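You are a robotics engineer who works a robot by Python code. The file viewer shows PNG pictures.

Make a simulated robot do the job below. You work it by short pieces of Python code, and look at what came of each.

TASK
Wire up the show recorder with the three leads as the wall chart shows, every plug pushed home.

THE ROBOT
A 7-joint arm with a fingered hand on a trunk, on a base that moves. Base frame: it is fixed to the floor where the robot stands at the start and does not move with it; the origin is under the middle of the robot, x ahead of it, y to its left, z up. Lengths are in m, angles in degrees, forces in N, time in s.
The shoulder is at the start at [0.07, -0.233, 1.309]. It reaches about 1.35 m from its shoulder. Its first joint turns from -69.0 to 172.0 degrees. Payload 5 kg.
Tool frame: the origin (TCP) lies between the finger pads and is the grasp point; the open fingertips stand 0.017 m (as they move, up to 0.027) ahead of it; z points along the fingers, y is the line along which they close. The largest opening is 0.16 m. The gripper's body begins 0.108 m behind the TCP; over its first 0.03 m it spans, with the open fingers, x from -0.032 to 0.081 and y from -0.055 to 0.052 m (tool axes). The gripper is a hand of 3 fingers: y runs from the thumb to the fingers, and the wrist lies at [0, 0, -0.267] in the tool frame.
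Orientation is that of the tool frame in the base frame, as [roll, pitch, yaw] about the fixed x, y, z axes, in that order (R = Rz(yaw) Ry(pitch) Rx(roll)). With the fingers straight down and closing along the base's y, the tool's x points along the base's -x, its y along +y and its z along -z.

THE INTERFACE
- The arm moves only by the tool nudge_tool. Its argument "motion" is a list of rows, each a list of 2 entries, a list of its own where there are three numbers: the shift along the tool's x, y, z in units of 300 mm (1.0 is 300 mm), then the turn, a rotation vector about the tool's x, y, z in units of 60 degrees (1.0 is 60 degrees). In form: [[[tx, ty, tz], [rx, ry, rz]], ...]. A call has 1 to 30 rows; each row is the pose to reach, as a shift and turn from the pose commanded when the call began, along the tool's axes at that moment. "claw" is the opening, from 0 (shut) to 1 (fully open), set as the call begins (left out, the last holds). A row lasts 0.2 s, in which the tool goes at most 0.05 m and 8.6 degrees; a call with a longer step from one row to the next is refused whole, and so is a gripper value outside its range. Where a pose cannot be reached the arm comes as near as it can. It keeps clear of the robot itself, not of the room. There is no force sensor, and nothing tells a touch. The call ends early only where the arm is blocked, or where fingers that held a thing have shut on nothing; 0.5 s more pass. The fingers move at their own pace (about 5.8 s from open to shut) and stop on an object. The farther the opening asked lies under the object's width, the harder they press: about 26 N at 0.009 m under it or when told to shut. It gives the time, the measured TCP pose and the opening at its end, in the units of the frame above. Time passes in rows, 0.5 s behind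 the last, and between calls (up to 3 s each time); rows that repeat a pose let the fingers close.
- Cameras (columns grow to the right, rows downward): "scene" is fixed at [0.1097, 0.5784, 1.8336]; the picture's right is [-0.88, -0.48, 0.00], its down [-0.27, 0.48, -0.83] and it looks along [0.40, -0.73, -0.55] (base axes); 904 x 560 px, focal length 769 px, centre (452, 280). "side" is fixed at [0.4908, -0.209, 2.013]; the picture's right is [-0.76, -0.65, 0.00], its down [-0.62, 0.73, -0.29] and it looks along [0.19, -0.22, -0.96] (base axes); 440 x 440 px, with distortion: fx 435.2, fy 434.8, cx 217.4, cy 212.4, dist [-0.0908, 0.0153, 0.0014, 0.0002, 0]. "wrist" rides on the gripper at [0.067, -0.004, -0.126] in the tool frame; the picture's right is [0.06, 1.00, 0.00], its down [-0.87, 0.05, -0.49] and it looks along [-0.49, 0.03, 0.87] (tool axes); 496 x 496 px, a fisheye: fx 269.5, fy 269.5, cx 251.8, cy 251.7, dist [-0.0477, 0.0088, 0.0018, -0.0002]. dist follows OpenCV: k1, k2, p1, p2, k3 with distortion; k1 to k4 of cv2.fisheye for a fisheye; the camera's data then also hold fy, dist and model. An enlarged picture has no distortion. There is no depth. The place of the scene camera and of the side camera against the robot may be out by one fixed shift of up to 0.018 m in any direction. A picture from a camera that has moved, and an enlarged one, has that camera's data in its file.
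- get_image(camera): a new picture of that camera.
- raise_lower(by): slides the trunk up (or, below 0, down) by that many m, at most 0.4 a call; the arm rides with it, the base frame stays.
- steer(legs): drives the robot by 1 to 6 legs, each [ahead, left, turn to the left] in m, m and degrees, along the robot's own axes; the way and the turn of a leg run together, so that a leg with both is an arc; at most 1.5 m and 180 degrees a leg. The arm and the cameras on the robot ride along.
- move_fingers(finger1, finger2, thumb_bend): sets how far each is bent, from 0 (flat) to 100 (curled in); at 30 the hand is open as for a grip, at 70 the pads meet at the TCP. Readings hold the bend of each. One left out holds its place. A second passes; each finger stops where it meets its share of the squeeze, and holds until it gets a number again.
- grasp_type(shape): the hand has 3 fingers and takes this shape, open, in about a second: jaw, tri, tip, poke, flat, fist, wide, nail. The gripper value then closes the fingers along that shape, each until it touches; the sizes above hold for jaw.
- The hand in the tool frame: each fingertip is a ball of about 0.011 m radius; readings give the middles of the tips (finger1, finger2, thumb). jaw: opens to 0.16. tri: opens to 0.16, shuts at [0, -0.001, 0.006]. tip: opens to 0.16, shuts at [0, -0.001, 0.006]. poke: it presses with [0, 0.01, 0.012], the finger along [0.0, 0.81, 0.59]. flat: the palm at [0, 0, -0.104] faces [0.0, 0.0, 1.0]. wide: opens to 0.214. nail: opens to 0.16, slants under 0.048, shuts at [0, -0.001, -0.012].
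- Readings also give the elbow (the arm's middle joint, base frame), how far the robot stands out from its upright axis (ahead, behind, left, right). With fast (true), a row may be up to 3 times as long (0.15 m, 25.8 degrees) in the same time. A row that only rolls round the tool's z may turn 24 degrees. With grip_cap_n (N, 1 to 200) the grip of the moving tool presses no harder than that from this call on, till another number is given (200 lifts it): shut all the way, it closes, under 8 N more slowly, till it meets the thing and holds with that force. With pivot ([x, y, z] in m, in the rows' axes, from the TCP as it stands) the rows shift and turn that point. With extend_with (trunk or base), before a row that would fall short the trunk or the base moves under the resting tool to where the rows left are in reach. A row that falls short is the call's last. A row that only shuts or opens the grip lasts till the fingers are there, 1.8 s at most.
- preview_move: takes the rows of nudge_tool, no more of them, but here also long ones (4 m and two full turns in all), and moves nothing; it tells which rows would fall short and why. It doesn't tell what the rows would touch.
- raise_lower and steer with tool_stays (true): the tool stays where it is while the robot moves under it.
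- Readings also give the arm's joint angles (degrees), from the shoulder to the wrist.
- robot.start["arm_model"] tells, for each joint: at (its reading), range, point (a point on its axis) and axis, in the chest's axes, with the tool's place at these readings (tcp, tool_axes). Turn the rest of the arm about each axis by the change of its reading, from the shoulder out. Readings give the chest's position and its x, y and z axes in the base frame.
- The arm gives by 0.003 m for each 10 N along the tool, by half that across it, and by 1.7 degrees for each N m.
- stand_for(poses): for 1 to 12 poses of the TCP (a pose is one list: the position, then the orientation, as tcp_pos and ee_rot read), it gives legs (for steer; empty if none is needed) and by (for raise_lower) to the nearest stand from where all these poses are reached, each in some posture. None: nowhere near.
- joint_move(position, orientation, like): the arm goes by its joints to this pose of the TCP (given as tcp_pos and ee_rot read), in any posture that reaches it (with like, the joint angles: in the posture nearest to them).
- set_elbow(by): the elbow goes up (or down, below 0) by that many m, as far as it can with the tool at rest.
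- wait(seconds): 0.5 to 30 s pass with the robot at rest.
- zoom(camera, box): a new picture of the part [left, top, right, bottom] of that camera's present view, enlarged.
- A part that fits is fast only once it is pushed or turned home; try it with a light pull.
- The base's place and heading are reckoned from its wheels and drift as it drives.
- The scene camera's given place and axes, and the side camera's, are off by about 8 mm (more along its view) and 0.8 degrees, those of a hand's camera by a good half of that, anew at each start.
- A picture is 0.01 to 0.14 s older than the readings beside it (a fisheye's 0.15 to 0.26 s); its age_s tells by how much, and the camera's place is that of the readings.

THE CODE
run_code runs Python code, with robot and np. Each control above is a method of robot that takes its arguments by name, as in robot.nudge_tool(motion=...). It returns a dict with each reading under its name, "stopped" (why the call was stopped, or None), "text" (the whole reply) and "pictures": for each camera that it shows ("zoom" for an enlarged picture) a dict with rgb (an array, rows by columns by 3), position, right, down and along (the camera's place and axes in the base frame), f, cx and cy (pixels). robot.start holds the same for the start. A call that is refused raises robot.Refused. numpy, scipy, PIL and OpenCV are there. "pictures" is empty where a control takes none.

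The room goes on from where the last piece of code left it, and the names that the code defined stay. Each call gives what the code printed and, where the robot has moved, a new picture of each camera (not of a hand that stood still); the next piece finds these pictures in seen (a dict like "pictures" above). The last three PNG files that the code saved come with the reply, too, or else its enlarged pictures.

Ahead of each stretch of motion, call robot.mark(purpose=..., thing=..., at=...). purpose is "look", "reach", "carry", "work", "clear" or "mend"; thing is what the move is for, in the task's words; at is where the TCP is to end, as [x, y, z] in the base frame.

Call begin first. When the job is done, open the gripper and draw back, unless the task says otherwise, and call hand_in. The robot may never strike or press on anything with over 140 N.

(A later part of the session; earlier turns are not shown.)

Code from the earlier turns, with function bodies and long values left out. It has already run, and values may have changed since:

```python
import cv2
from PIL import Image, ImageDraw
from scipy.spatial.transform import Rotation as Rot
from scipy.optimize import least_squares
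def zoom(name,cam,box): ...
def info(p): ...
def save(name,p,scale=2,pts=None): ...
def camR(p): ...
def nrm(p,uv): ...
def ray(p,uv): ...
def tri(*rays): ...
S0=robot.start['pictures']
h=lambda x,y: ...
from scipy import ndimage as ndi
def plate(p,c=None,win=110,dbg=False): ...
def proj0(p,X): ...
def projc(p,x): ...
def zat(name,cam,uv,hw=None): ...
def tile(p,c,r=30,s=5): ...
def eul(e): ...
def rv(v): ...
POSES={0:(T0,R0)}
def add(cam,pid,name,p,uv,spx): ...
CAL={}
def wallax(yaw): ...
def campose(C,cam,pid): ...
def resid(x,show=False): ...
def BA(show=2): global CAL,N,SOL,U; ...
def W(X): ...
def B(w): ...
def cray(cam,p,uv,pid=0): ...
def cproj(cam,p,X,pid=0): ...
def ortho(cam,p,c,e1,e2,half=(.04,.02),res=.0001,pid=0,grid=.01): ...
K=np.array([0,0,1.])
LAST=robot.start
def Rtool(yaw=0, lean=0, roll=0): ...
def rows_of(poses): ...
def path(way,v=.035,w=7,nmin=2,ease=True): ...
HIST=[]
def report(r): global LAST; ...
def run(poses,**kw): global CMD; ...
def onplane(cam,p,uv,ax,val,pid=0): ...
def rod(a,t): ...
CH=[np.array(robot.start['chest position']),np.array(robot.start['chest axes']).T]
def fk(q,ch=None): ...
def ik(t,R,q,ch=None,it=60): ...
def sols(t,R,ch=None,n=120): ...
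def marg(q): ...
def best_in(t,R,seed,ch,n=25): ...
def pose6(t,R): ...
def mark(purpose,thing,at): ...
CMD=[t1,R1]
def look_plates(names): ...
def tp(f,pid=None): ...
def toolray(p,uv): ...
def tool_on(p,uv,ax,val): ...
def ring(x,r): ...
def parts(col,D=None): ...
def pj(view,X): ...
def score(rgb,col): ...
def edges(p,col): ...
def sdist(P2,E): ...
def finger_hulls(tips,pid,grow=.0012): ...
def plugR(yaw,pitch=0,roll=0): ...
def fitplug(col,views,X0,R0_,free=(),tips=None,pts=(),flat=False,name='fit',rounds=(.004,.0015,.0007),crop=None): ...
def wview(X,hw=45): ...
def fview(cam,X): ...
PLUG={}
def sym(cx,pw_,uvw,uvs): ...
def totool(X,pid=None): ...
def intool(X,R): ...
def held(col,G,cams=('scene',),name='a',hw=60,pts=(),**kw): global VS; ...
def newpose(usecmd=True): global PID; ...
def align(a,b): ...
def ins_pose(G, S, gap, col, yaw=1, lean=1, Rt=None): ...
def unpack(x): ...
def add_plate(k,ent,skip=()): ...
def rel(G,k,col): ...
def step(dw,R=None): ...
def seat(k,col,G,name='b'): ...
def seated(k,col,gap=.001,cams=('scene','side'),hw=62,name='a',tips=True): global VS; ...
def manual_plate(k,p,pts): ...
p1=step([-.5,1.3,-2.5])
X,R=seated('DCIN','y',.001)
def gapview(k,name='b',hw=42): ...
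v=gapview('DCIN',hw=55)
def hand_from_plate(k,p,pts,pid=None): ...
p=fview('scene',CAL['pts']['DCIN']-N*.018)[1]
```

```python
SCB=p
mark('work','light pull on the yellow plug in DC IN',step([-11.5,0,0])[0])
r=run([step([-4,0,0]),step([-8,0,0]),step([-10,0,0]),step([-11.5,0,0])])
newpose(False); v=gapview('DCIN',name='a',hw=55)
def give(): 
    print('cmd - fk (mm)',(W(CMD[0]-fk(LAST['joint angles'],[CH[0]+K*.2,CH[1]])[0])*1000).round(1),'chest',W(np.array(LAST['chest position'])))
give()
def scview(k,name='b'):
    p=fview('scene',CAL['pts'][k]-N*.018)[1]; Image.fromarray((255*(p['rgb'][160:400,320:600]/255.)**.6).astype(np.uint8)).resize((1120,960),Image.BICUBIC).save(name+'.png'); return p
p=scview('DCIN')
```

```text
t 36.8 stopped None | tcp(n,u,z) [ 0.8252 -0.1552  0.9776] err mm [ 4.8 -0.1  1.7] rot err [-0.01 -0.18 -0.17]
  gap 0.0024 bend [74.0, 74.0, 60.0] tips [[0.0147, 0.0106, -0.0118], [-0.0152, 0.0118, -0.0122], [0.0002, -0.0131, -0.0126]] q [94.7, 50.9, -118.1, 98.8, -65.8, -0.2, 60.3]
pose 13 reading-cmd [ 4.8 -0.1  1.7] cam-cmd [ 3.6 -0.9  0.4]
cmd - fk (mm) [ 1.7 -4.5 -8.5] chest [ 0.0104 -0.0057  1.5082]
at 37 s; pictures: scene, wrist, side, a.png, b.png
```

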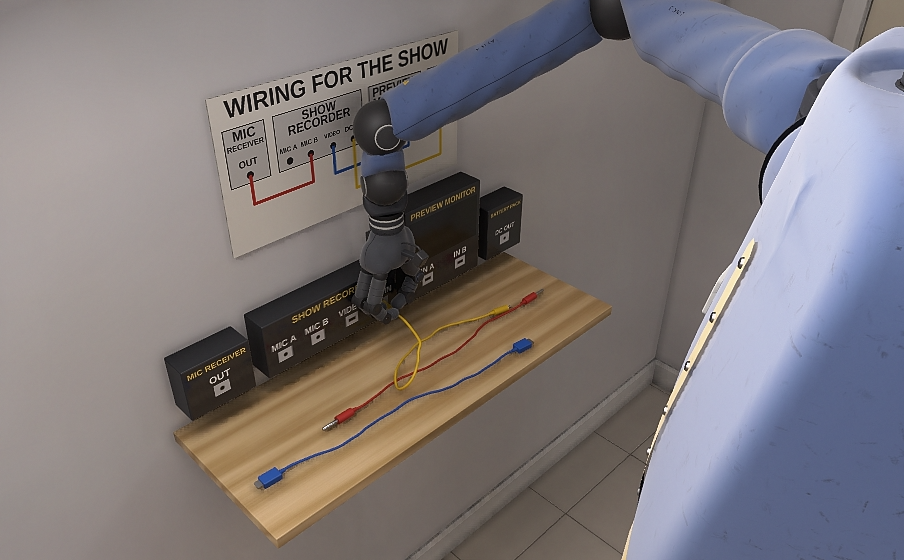

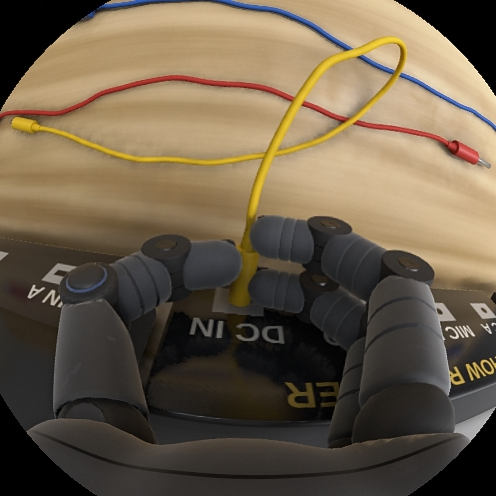

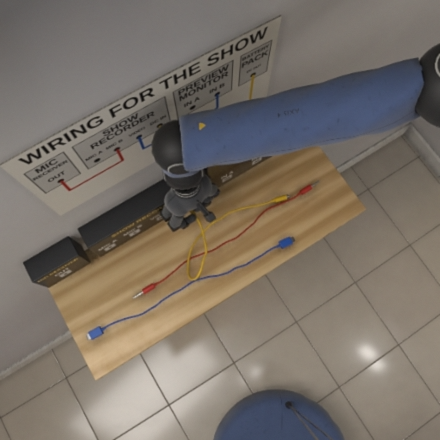

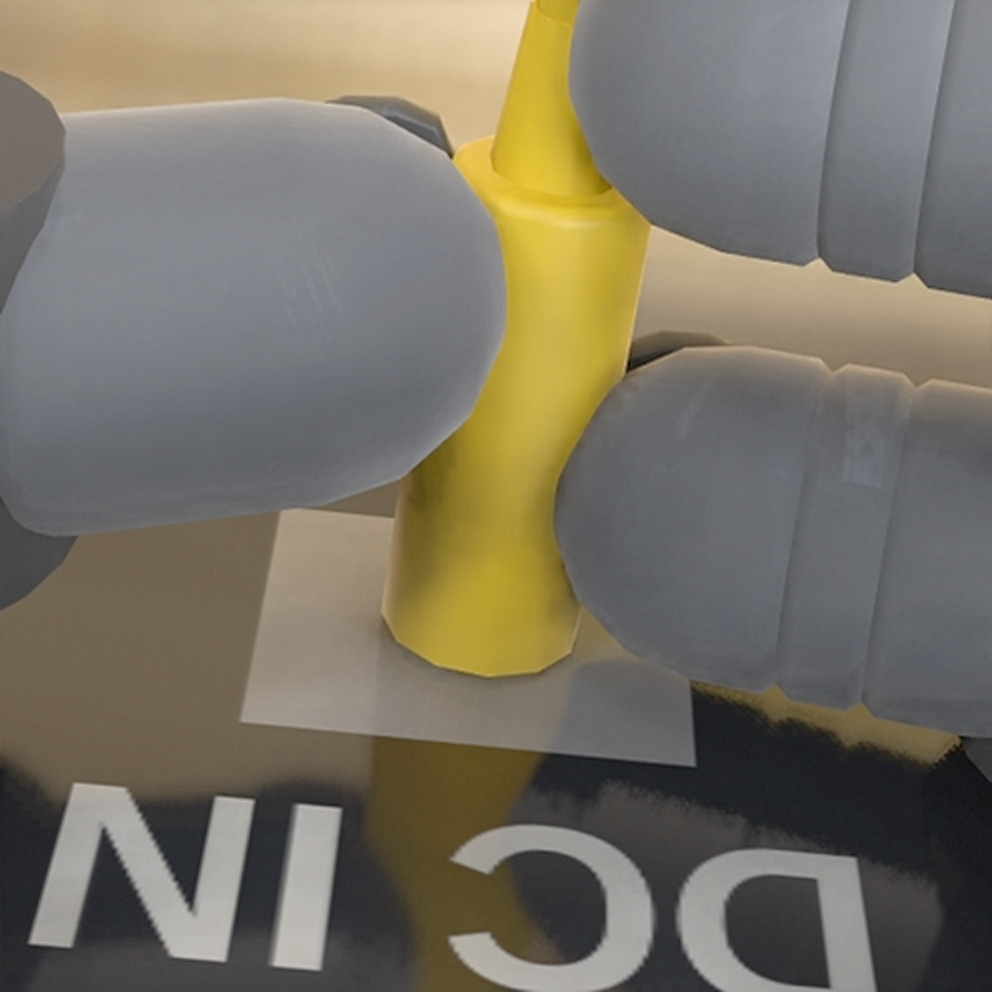

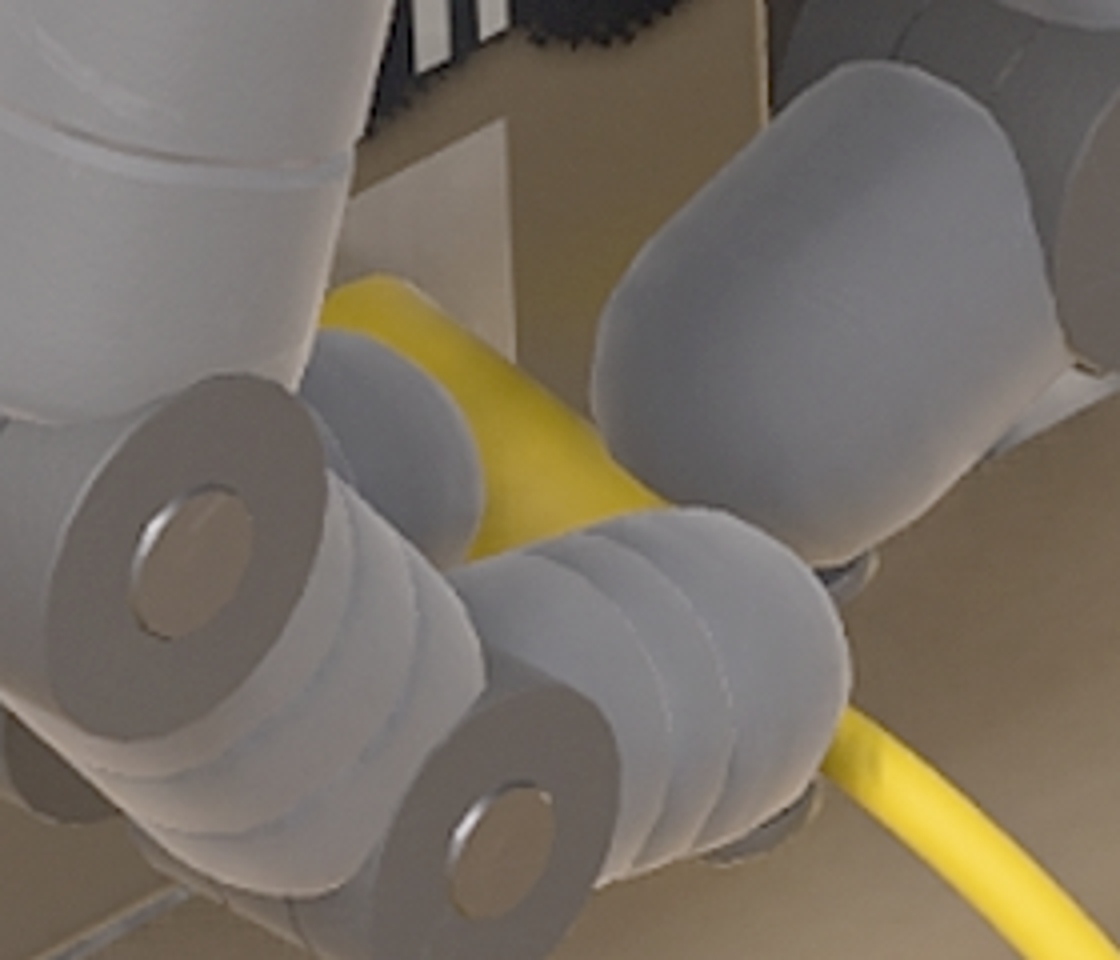

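```python
mark('work','press the yellow plug home in DC IN',step([5,0,0])[0])
r=run([step([4,0,0]),step([8,-.5,0]),step([11,-1.3,0]),step([12,-1.3,1]),step([12,0,1]),step([12,0,-.7]),step([12,-1.3,-.7]),step([12,-.7,.2])])
newpose(False); v=gapview('DCIN',name='a',hw=55); give(); p=scview('DCIN')
```

```text
t 38.5 stopped None | tcp(n,u,z) [ 0.8252 -0.1563  0.9783] err mm [-7.2 -0.6  2.2] rot err [ 0.1  -0.08 -0.27]
  gap 0.0024 bend [74.0, 74.0, 60.0] tips [[0.0147, 0.0106, -0.0118], [-0.0152, 0.0118, -0.0122], [0.0004, -0.0137, -0.0133]] q [94.8, 50.4, -118.8, 97.7, -65.4, 0.6, 59.7]
pose 14 reading-cmd [-7.2 -0.6  2.2] cam-cmd [-5.5 -0.2  0.5]
cmd - fk (mm) [ 9.3 -3.8 -4.7] chest [ 0.0043 -0.0046  1.5067]
at 39 s; pictures: scene, wrist, side, a.png, b.png
```

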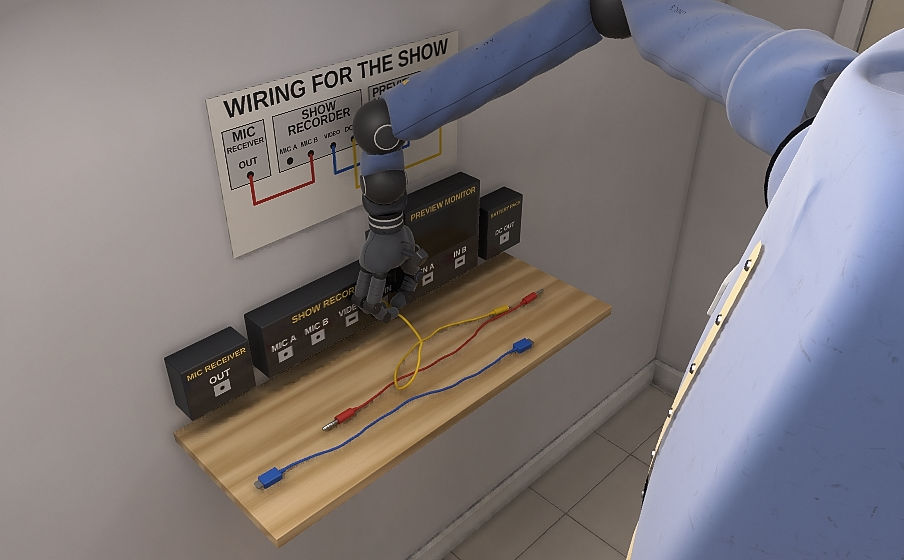

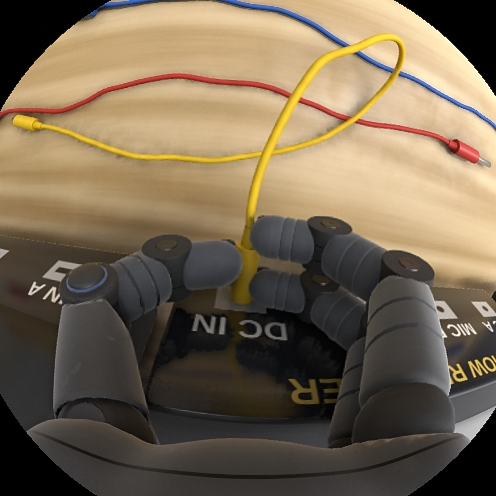

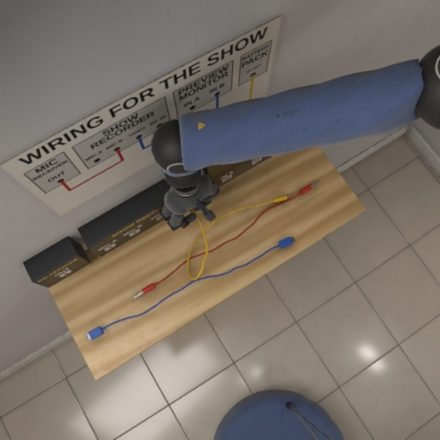

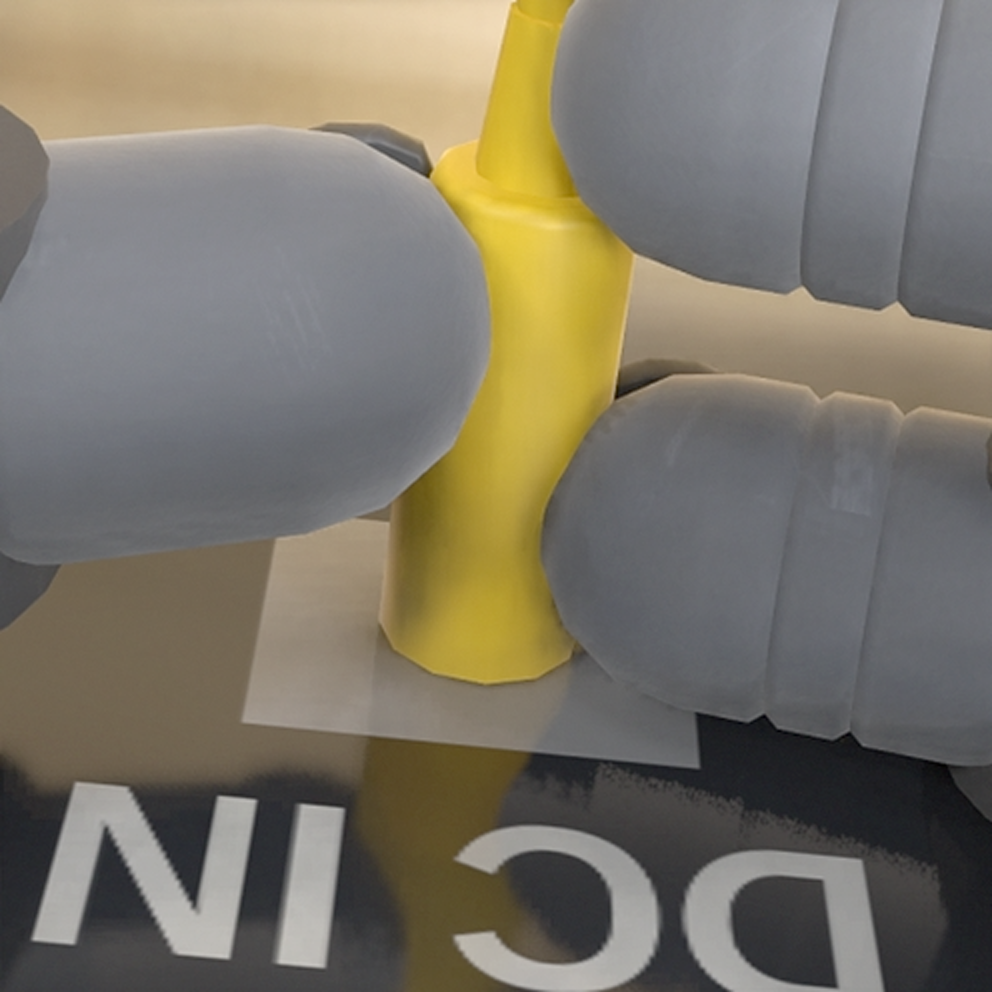

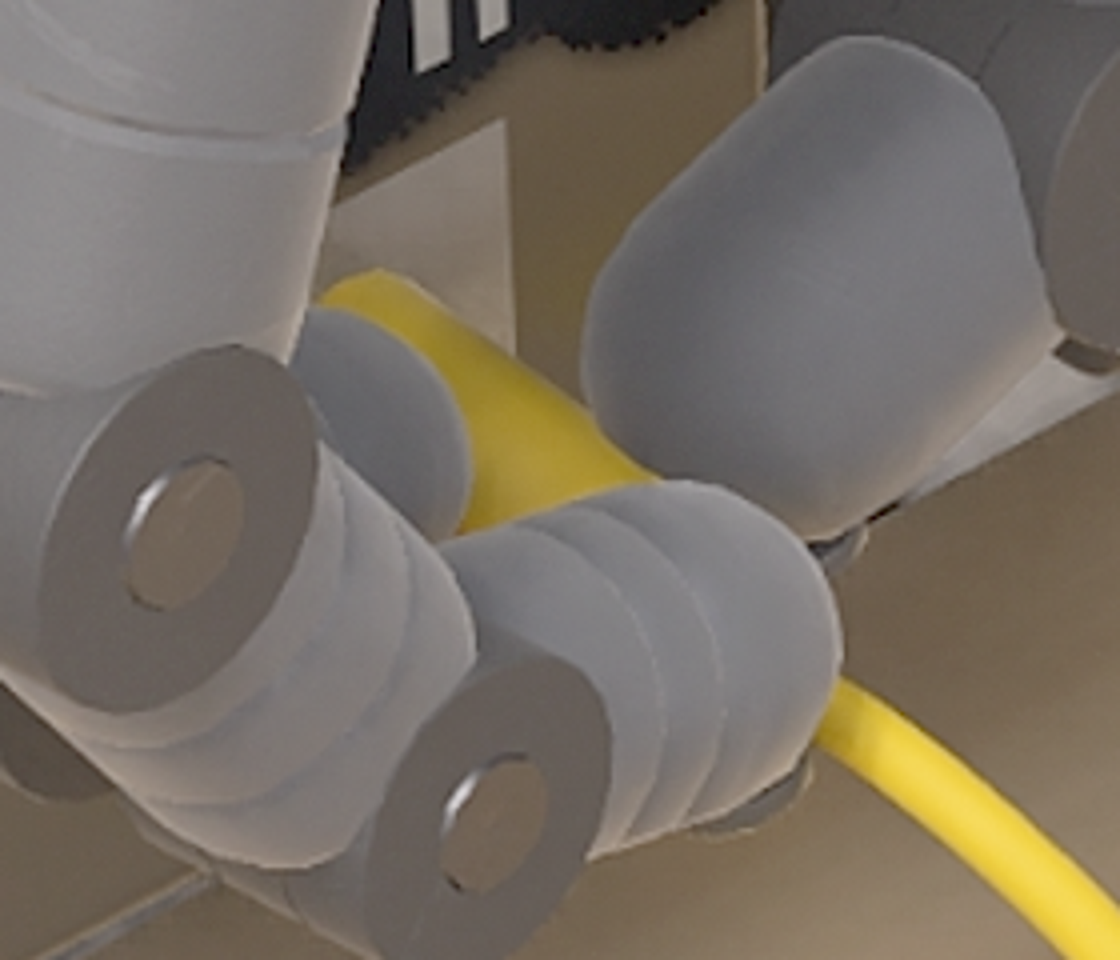

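```python
mark('clear','yellow plug in DC IN',step([-12,0,0])[0])
r=run([step([-3,0,0]),step([-5,0,0]),step([-6,0,0]),step([-9,0,0]),step([-13,0,0])],claw=.16)
newpose(); v=gapview('DCIN',name='b',hw=55); give()
def seat_report(k,col,cams=('scene','side')):
    X,R=seated(k,col,.0005,cams=cams); return X,R
X,R=seat_report('DCIN','y')
```

```text
t 39.9 stopped None | tcp(n,u,z) [ 0.8174 -0.1545  0.9753] err mm [-2.   1.3 -0.8] rot err [ 0.09 -0.08 -0.17]
  gap 0.0257 bend [69.0, 69.0, 54.0] tips [[0.0151, 0.0225, -0.0106], [-0.0148, 0.0236, -0.0118], [0.0004, -0.0259, -0.0132]] q [94.8, 51.0, -118.6, 99.3, -65.6, -0.3, 60.6]
pose 15 reading-cmd [-2.   1.3 -0.8] cam-cmd [-1.7  1.1 -0.2]
cmd - fk (mm) [ 5.7 -3.6 -5.7] chest [ 0.0094 -0.0054  1.5082]
a front [ 0.8495 -0.1564  0.984 ] yaw -0.4 pitch-up 2.6 roll 0.0 {} n [704, 262, 91] rms [0.21, 0.22, 0.45]
front - socket mm [-2.6  0.1 -0.8]
at 40 s; pictures: scene, wrist, side, b.png, a.png
```

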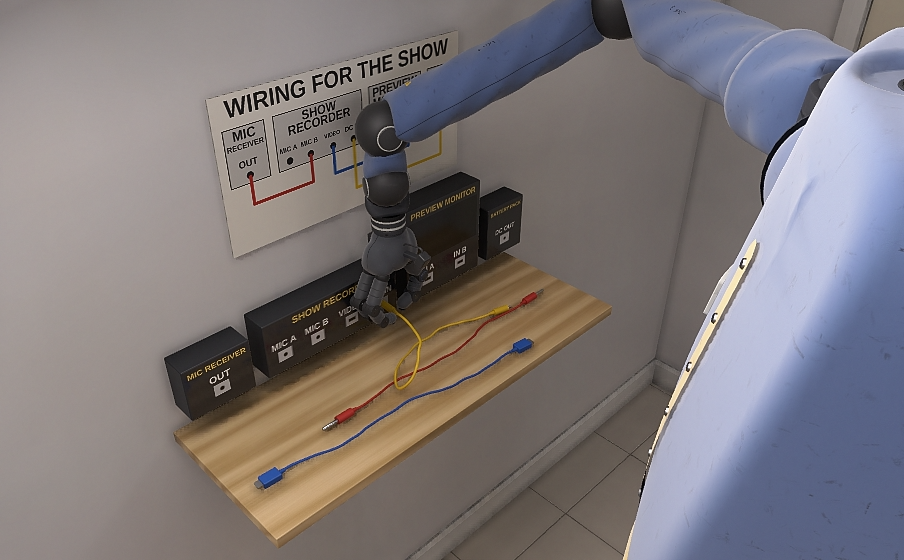

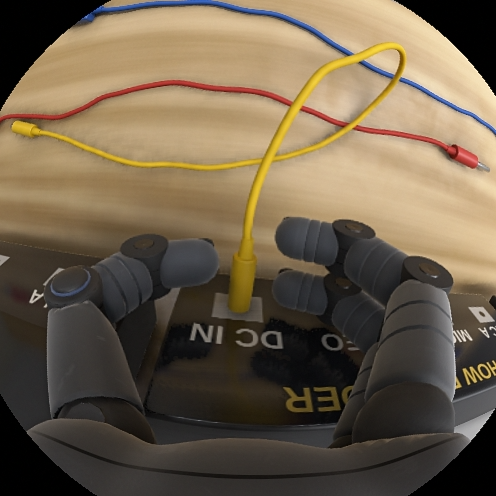

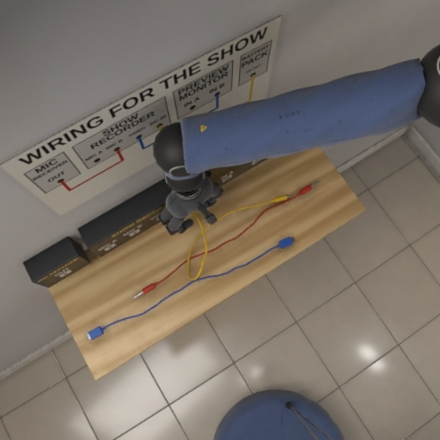

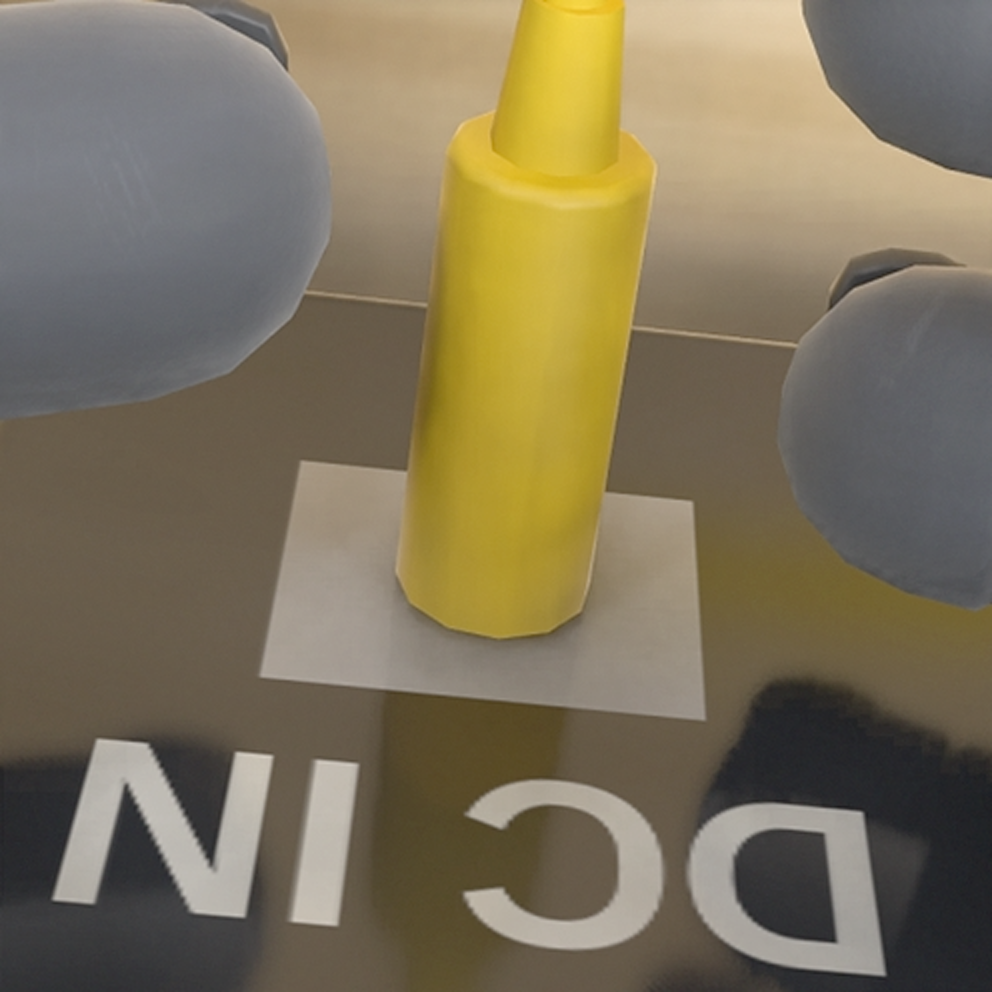

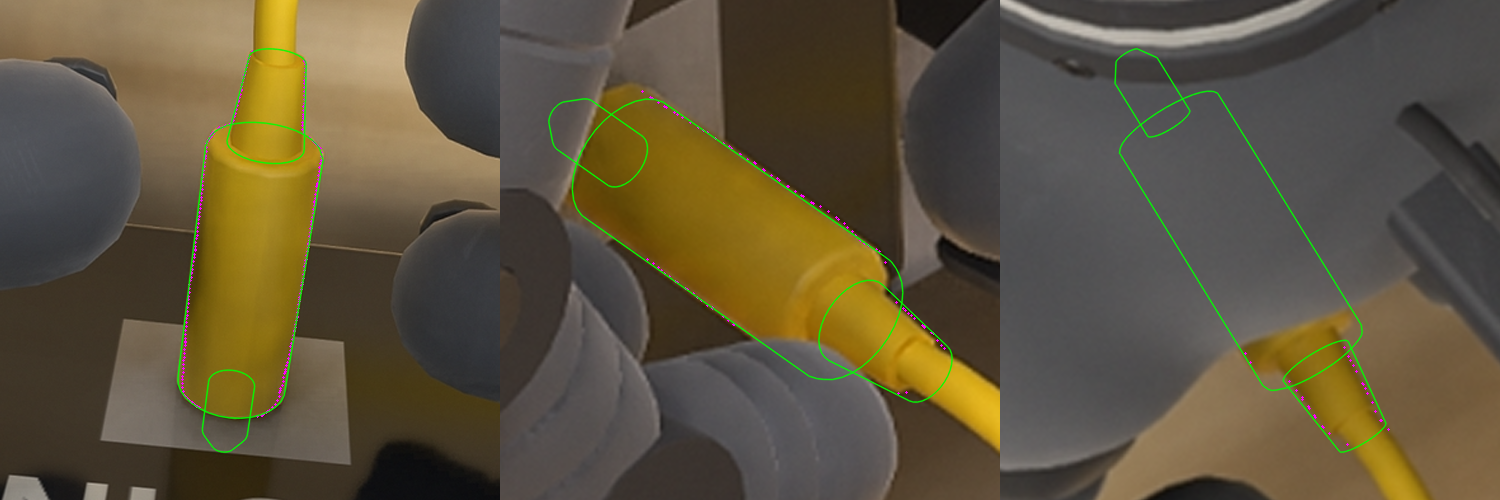

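```python
def plate_fix(k,p,dbg=None,col=None):
    # translation of the hand from the plate's edges in a wrist picture
    t,R=CAL['pose'][PID]; cs=np.array([CAL['pts'][f'{k}#{i}'] for i in range(4)]); view=('wrist',p,PID)
    a=p['rgb'].astype(float); g=cv2.GaussianBlur(a[...,2],(0,0),.7)
    bad=(a[...,2]>a[...,0]-2)
    for c_ in 'yr': bad|=score(p['rgb'],c_)>0
    bad=ndi.binary_dilation(ndi.binary_opening(bad,iterations=2),iterations=3)
    ss=np.linspace(.04,.96,40)
    def geo(x):
        q=pj(view,cs-x); O=[];Nn=[]
        for i in range(4):
            A_,B_=q[i],q[(i+1)%4]; tt=(B_-A_)/np.linalg.norm(B_-A_); nn=np.array([-tt[1],tt[0]])
            if nn@(A_-q.mean(0))<0: nn=-nn
            O.append(A_+(B_-A_)*ss[:,None]); Nn.append(np.tile(nn,(len(ss),1)))
        return np.vstack(O),np.vstack(Nn)
    sm=lambda im,P_,o=1: ndi.map_coordinates(im,[P_[...,1],P_[...,0]],order=o,mode='nearest')
    best=None
    for dn in np.arange(-.005,.0051,.00025):
        for du in np.arange(-.004,.0041,.00025):
            O,Nn=geo(N*dn+U*du); s=np.clip(sm(g,O-1.5*Nn)-sm(g,O+1.5*Nn),-20,20)@(1-sm(bad.astype(float),O-5*Nn,0))
            if best is None or s>best[0]: best=(s,N*dn+U*du)
    x=best[1]
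    for it in range(2):
        O,Nn=geo(x); d=np.arange(-4,4.01,.25); V=sm(g,O[:,None]+Nn[:,None]*d[None,:,None]); w=np.clip(-np.diff(V,axis=1),0,None)**3
        off=(w@(d[:-1]+.125))/(w.sum(1)+1e-9); ok=(V[:,0]-V[:,-1]>10)&(sm(bad.astype(float),O-5*Nn,0)<.5); E=O+Nn*off[:,None]
        def f(x):
            O,Nn=geo(x); return np.r_[((E-O)*Nn).sum(1)[ok]/.5,x/.001]
        s=least_squares(f,x,x_scale=1e-3,loss='cauchy'); x=s.x
    print('plate fix mm',(W(x)*1000).round(1),'edges',ok.reshape(4,-1).sum(1),'med res px',(np.median(np.abs(s.fun))*.5).round(2),'| hand - cmd',(W(t+x-CMD[0])*1000).round(1))
    CAL['pose'][PID]=(t+x,R); POSES[PID]=(t+x,R)
    return x
hand_from_plate('DCIN',v[1],[(301,461),(693,501),(705,719),(260,676)])
plate_fix('DCIN',v[1])
X,R=seat_report('DCIN','y')
```

```text
hand by plate [ 0.8201 -0.1551  0.9766] res 0.32
plate fix mm [ 2.2 -0.   0.6] edges [40 18 40 40] med res px 0.1 | hand - cmd [0.9 0.7 0.2]
a front [ 0.8519 -0.1563  0.9842] yaw -0.3 pitch-up 2.4 roll 0.0 {} n [705, 287, 105] rms [0.19, 0.18, 0.23]
front - socket mm [-0.2  0.1 -0.6]
at 40 s; pictures: a.png
```

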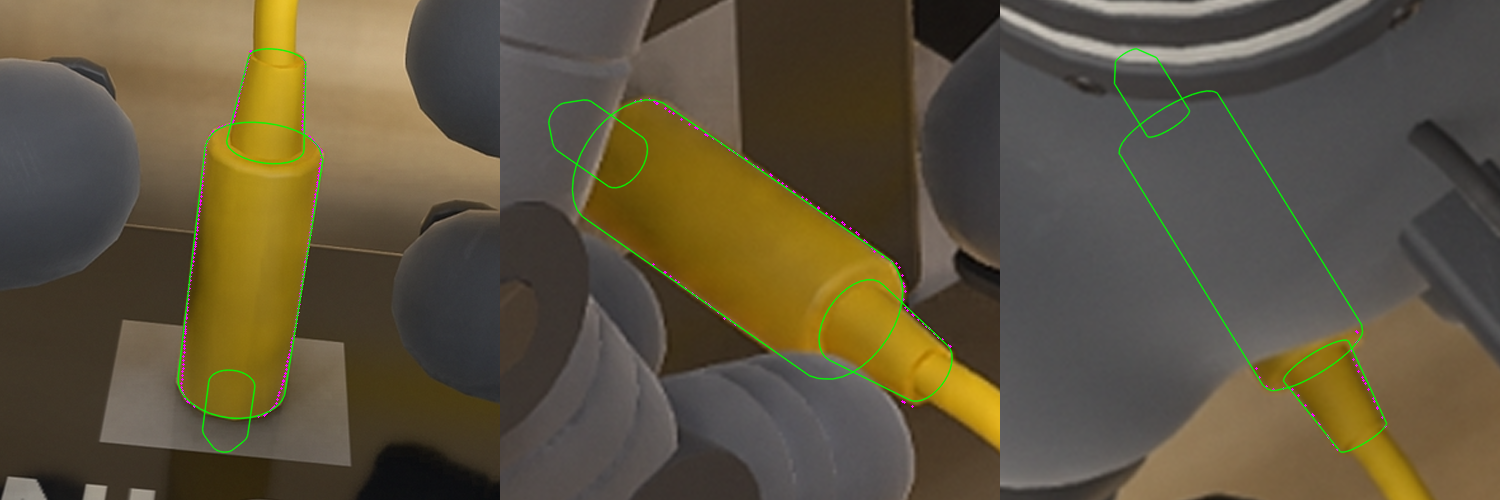

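```python
def newpose(usecmd=True):
    global PID
    PID=max(POSES)+1
    t,R=np.array(LAST['tcp_pos']),eul(LAST['ee_rot'])
    POSES[PID]=(.75*CMD[0]+.25*t if usecmd else t,Rot.from_matrix([R,CMD[1]]).mean().as_matrix()); CAL['pose'][PID]=POSES[PID]
    return PID
ZT=.9003
X0=B(onplane('scene',S0['scene'],(507,309),K,ZT+.0064)); print(W(X0))
vs=[fview('scene',X0+U*.016),fview('side',X0+U*.016)]
PLUG['yR']=fitplug('y',vs,X0,plugR(-110),name='a',rounds=(.006,.004,.0015,.0007))
def topview(c,half=(.15,.1),res=.0004,name='b',cams=('scene','side')):
    T=[]
    for cam in cams:
        uv=np.array([cproj(cam,S0[cam],c+U*a*half[0]+N*b*half[1]) for a in(1,-1) for b in(1,-1)])
        Wd,Hd=S0[cam]['rgb'].shape[1::-1]
        p=zoom('tmp',cam,[int(max(0,uv[:,0].min())),int(max(0,uv[:,1].min())),int(min(Wd,uv[:,0].max())),int(min(Hd,uv[:,1].max()))])
        T.append(ortho(cam,p,c,-U,-N,half=half,res=res,grid=.05))
    Image.fromarray(np.vstack(T)).save(name+'.png')
topview(B([.75,-.40,ZT+.004]))
```

```text
[ 0.7456 -0.3922  0.9067]
a front [ 0.7483 -0.3961  0.9068] yaw -105.9 pitch-up 1.1 roll -0.0 {} n [423, 319] rms [0.21, 0.17]
at 40 s; pictures: a.png, b.png
```

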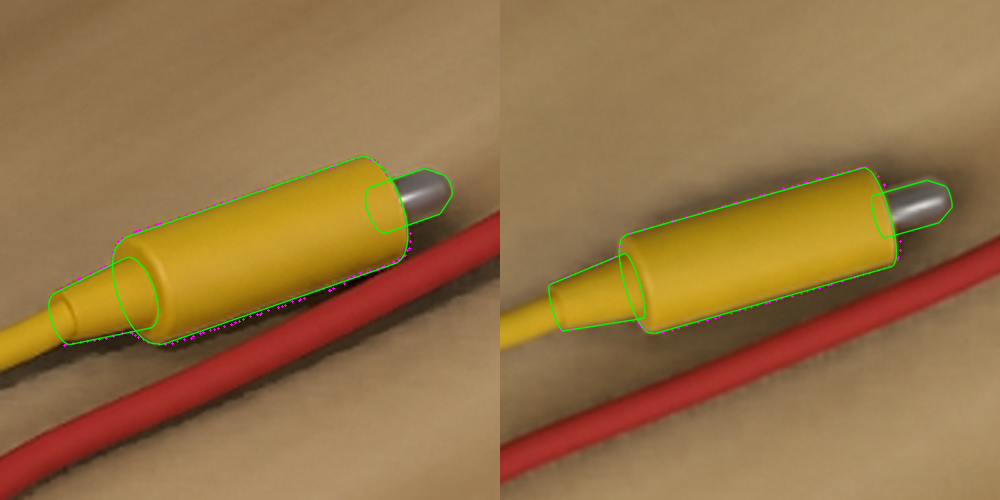

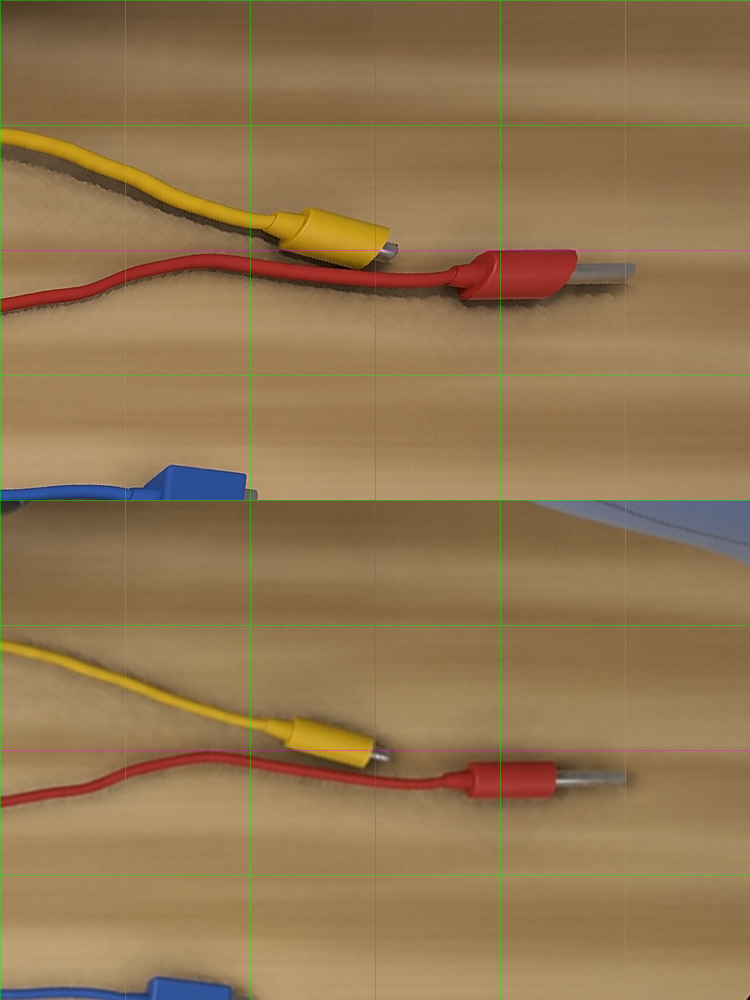

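```python
X0=B([.738,-.471,ZT+.0073])
PLUG['rR']=fitplug('r',[fview('scene',X0+U*.005),fview('side',X0+U*.005)],X0,plugR(-89),name='c')
def yaw_of(R): return np.degrees(np.arctan2(R[:,0]@U,R[:,0]@N))
def grasp_pose(pl,back=.027,z=.0006,side=.001):
    X,R=pl[:2]; Rg=Rtool(yaw_of(R)); t=X+Rg[:,0]*back+Rg[:,1]*side; t[2]=ZT+z
    return t,Rg
tg,Rg=grasp_pose(PLUG['rR']); print(W(tg))
mark('reach','red lead, right plug',tg)
w=W(CMD[0])
way=[(B(w+[-.012,0,.04]),CMD[1]),(B([.755,-.27,1.04]),Rtool(-40)),(tg+K*.06+U*.015,Rtool(-84)),(tg+K*.025,Rg),(tg+K*.004,Rg)]
ps=path(way,v=.03); print(len(ps),robot.preview_move(motion=rows_of(ps))['text'])
r=run(ps)
newpose()
def recheck(key,col,cams=(),hw=70):
    X,R=PLUG[key][:2]; c=X-R[:,0]*(.005 if col=='r' else .014)
    print('expected',end=' '); intool(X,R)
    global VS; VS=[wview(c,hw)]+[fview(cam,c) for cam in cams]
    out=fitplug(col,VS,X,R,tips=LAST['fingertips'],name='a',flat=True); intool(*out[:2]); return out
pl=recheck('rR','r',cams=('scene',),hw=80)
```

```text
c front [ 0.7375 -0.4686  0.9077] yaw -89.5 pitch-up 0.6 roll 0.0 {} n [392, 341] rms [0.09, 0.12]
[ 0.7382 -0.4416  0.9009]
23 every row is in reach
fingertips at the last pose, as now bent (base frame): [[0.598, -0.635, 0.916], [0.59, -0.664, 0.917], [0.548, -0.635, 0.918]]
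t 45.5 stopped None | tcp(n,u,z) [ 0.7395 -0.4401  0.9045] err mm [ 1.3  1.4 -0.4] rot err [0.2  0.   0.02]
  gap 0.0258 bend [69.0, 69.0, 54.0] tips [[0.0151, 0.0225, -0.0106], [-0.0148, 0.0236, -0.0118], [0.0004, -0.0259, -0.0132]] q [89.4, 76.8, -120.1, 101.3, -59.9, -6.1, 129.9]
expected plug front in tool [-0.0274 -0.0013 -0.0029] axis [-0.9999  0.0001 -0.0109] yaw to fingers 0.0, pitch down -0.6
a front [ 0.7379 -0.4687  0.9072] yaw -89.4 pitch-up 0.0 roll 0.0 {} n [510, 281] rms [0.15, 0.16]
plug front in tool [-0.0275 -0.0009 -0.0024] axis [-1.      0.0029 -0.    ] yaw to fingers 0.2, pitch down -0.0
at 46 s; pictures: scene, wrist, side, c.png, a.png
```

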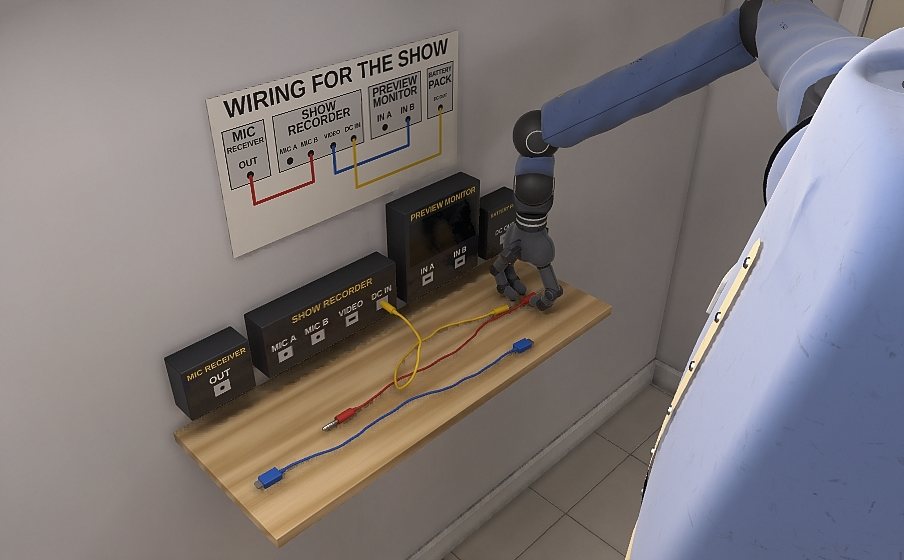

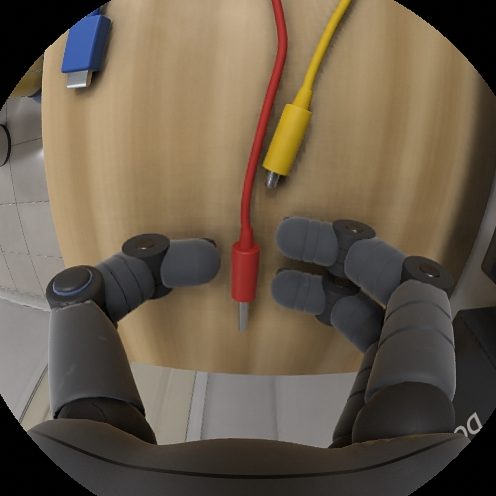

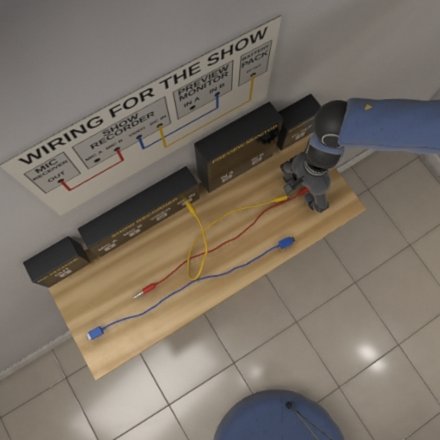

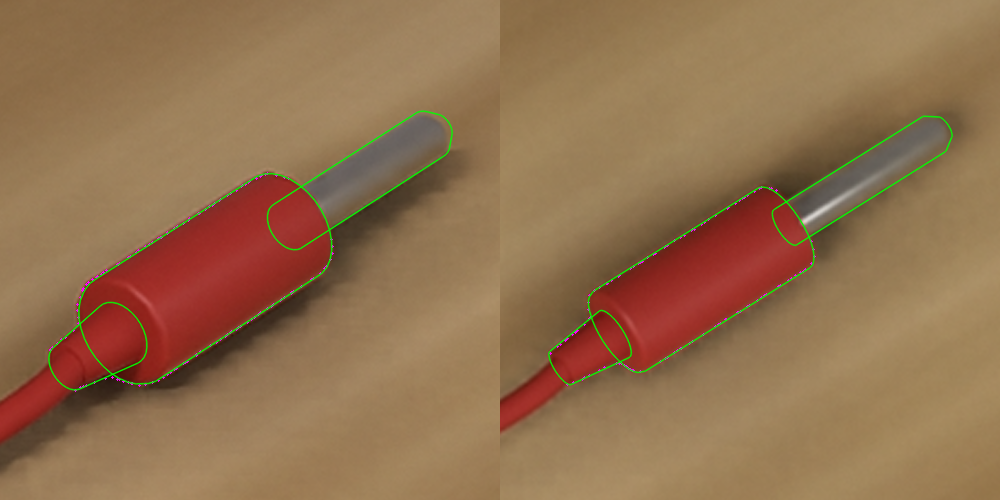

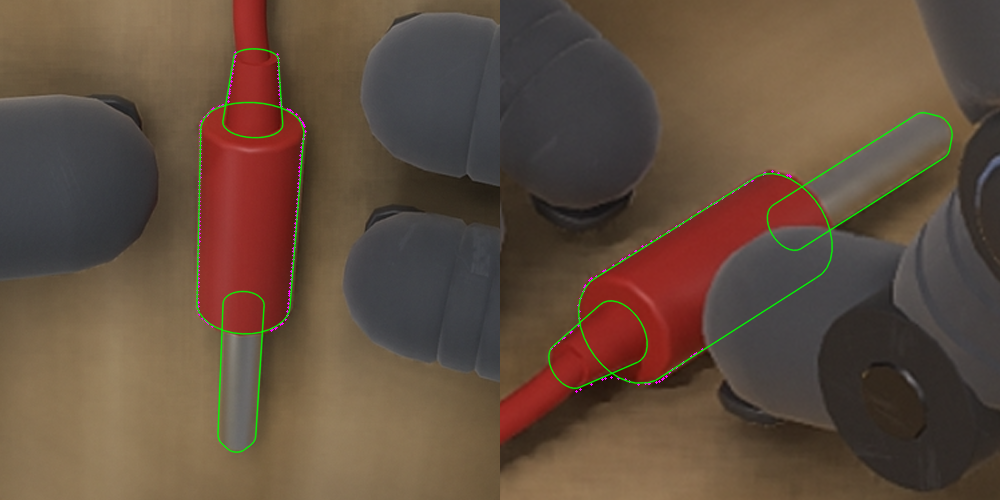

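```python
p1=step([0,-.5,-4.4])
r=run([p1]*8,claw=0,grip_cap_n=7)
newpose(); G=intool(*pl[:2]); G=held('r',G,hw=80); save('b',VS[0][1],2)
```

```text
t 47.2 stopped None | tcp(n,u,z) [ 0.7378 -0.4422  0.9012] err mm [-0.5 -0.2  0.7] rot err [0.2  0.   0.02]
  gap 0.0061 bend [74.0, 73.0, 59.0] tips [[0.0145, 0.0108, -0.012], [-0.0154, 0.0135, -0.0118], [-0.0001, -0.0166, -0.0136]] q [89.0, 76.7, -120.1, 101.0, -59.5, -6.2, 129.7]
plug front in tool [-0.0266 -0.0005 -0.0065] axis [-1.      0.0029 -0.    ] yaw to fingers 0.2, pitch down -0.0
a front [ 0.7353 -0.468   0.9081] yaw -93.6 pitch-up 1.1 roll 0.0 {} n [229, 102] rms [0.17, 0.13]
plug front in tool [-0.0259 -0.003  -0.0074] axis [-0.9974 -0.0704 -0.0182] yaw to fingers -4.0, pitch down -1.0
at 47 s; pictures: scene, wrist, side, a.png, b.png
```

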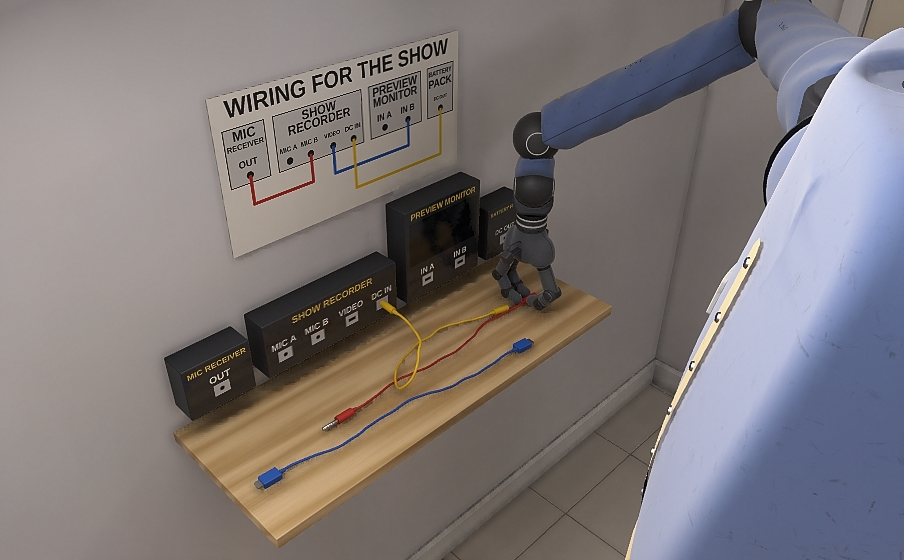

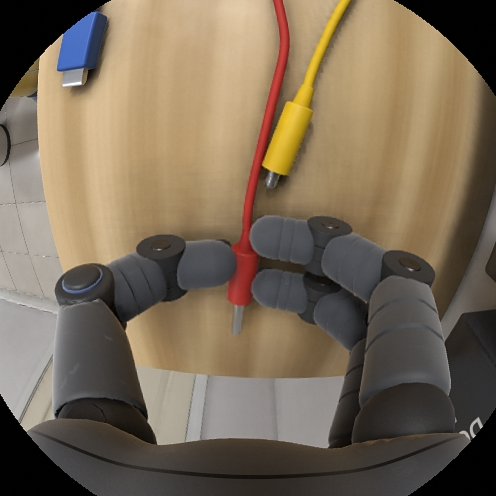

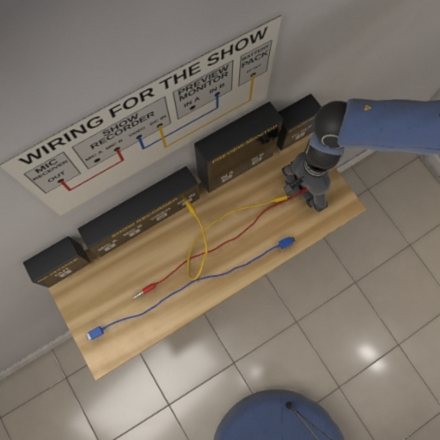

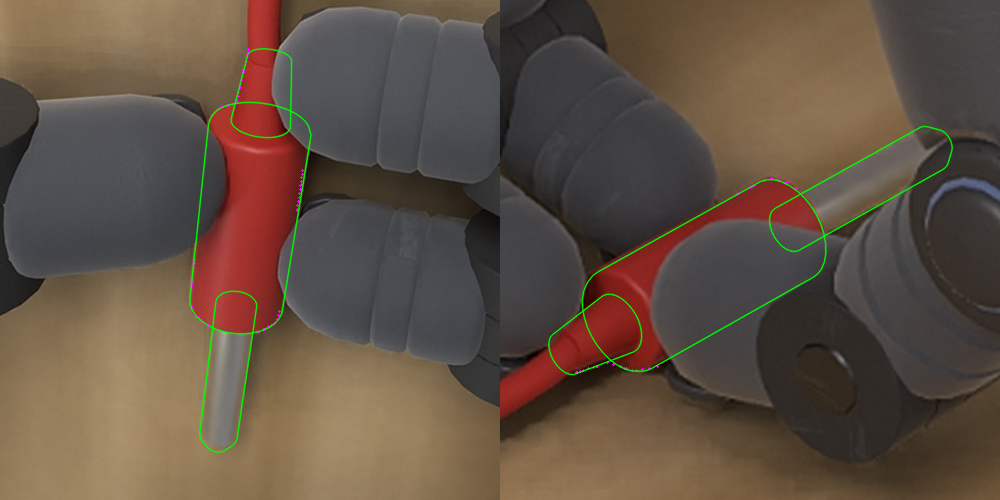

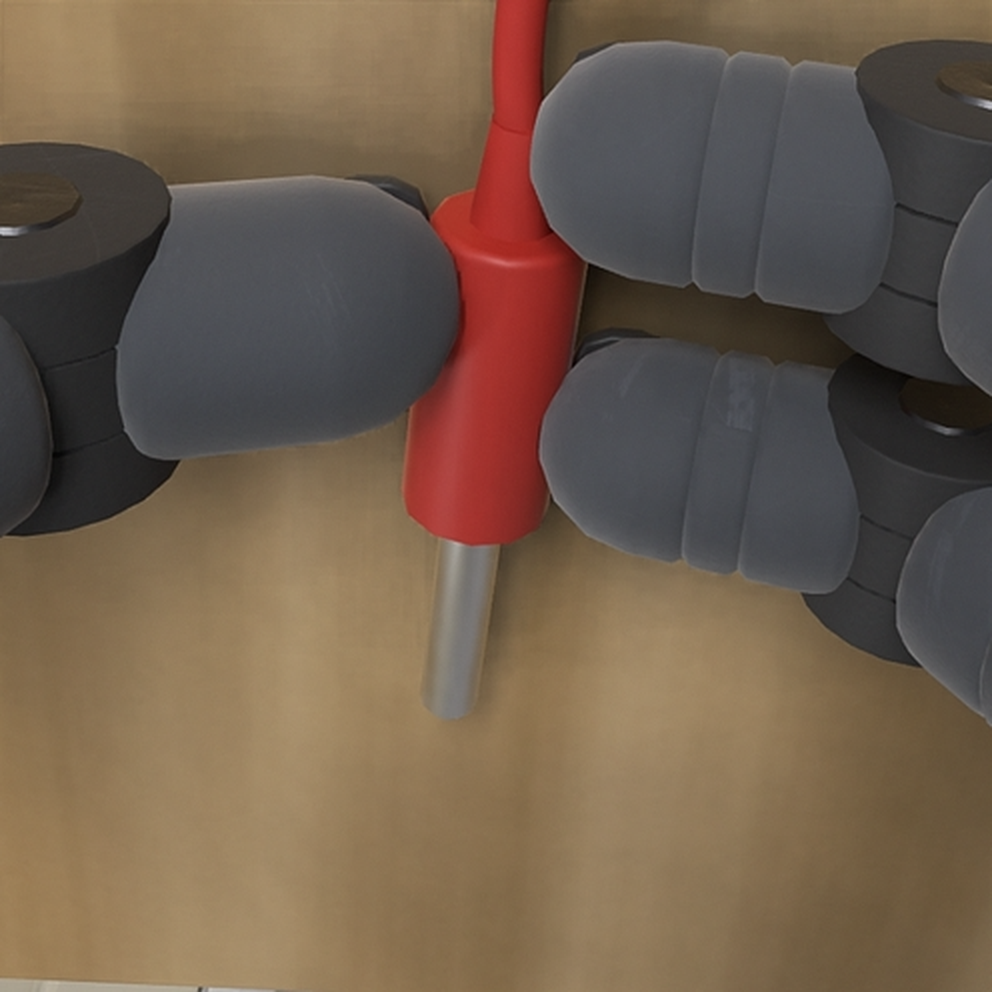

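```python
G0=held('r',G,hw=80,pts=[(0,(.029,0,0),h(449,703),30)],flat=True); V0=VS[0]
S=CAL['pts']['MICB']-K*.0004
pre=ins_pose(G0,S,.038,'r',yaw=0.5,lean=0); print(W(pre[0]))
mark('carry','red lead, right plug to MIC B',ins_pose(G0,S,0,'r')[0])
w=W(CMD[0])
way=[(B(w+[-.002,.002,.02]),CMD[1]),(B([.675,-.385,1.02]),Rtool(-50)),(B([.66,-.21,1.08]),Rtool(-5)),(B([.715,-.05,1.035]),Rtool(6)),(pre[0]-N*.02+K*.005-U*.002,pre[1]),pre]
ps=path(way,v=.028); print(len(ps),robot.preview_move(motion=rows_of(ps))['text'])
r=run(ps,claw=0,grip_cap_n=25)
newpose()
v=wview(CAL['pts']['MICB'],50); plate_fix('MICB',v[1])
G=held('r',G0,hw=80,cams=('scene','side')); save('b',VS[0][1],2); rel(G,'MICB','r'); rel(G0,'MICB','r')
```

```text
a front [ 0.7351 -0.468   0.9079] yaw -93.8 pitch-up 0.0 roll 0.0 {} n [224, 105] rms [0.18, 0.29]
plug front in tool [-0.0259 -0.0033 -0.0072] axis [-0.9973 -0.0738  0.    ] yaw to fingers -4.2, pitch down 0.0
[ 0.788  -0.0076  0.9772]
Traceback (most recent call last):
  File "code41", line 8, in <module>
    ps=path(way,v=.028); print(len(ps),robot.preview_move(motion=rows_of(ps))['text'])
                                       ~~~~~~~~~~~~~~~~~~^^^^^^^^^^^^^^^^^^^^
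Refused: the rows must be a list of 1 to 30 entries
at 47 s; pictures: a.png
```

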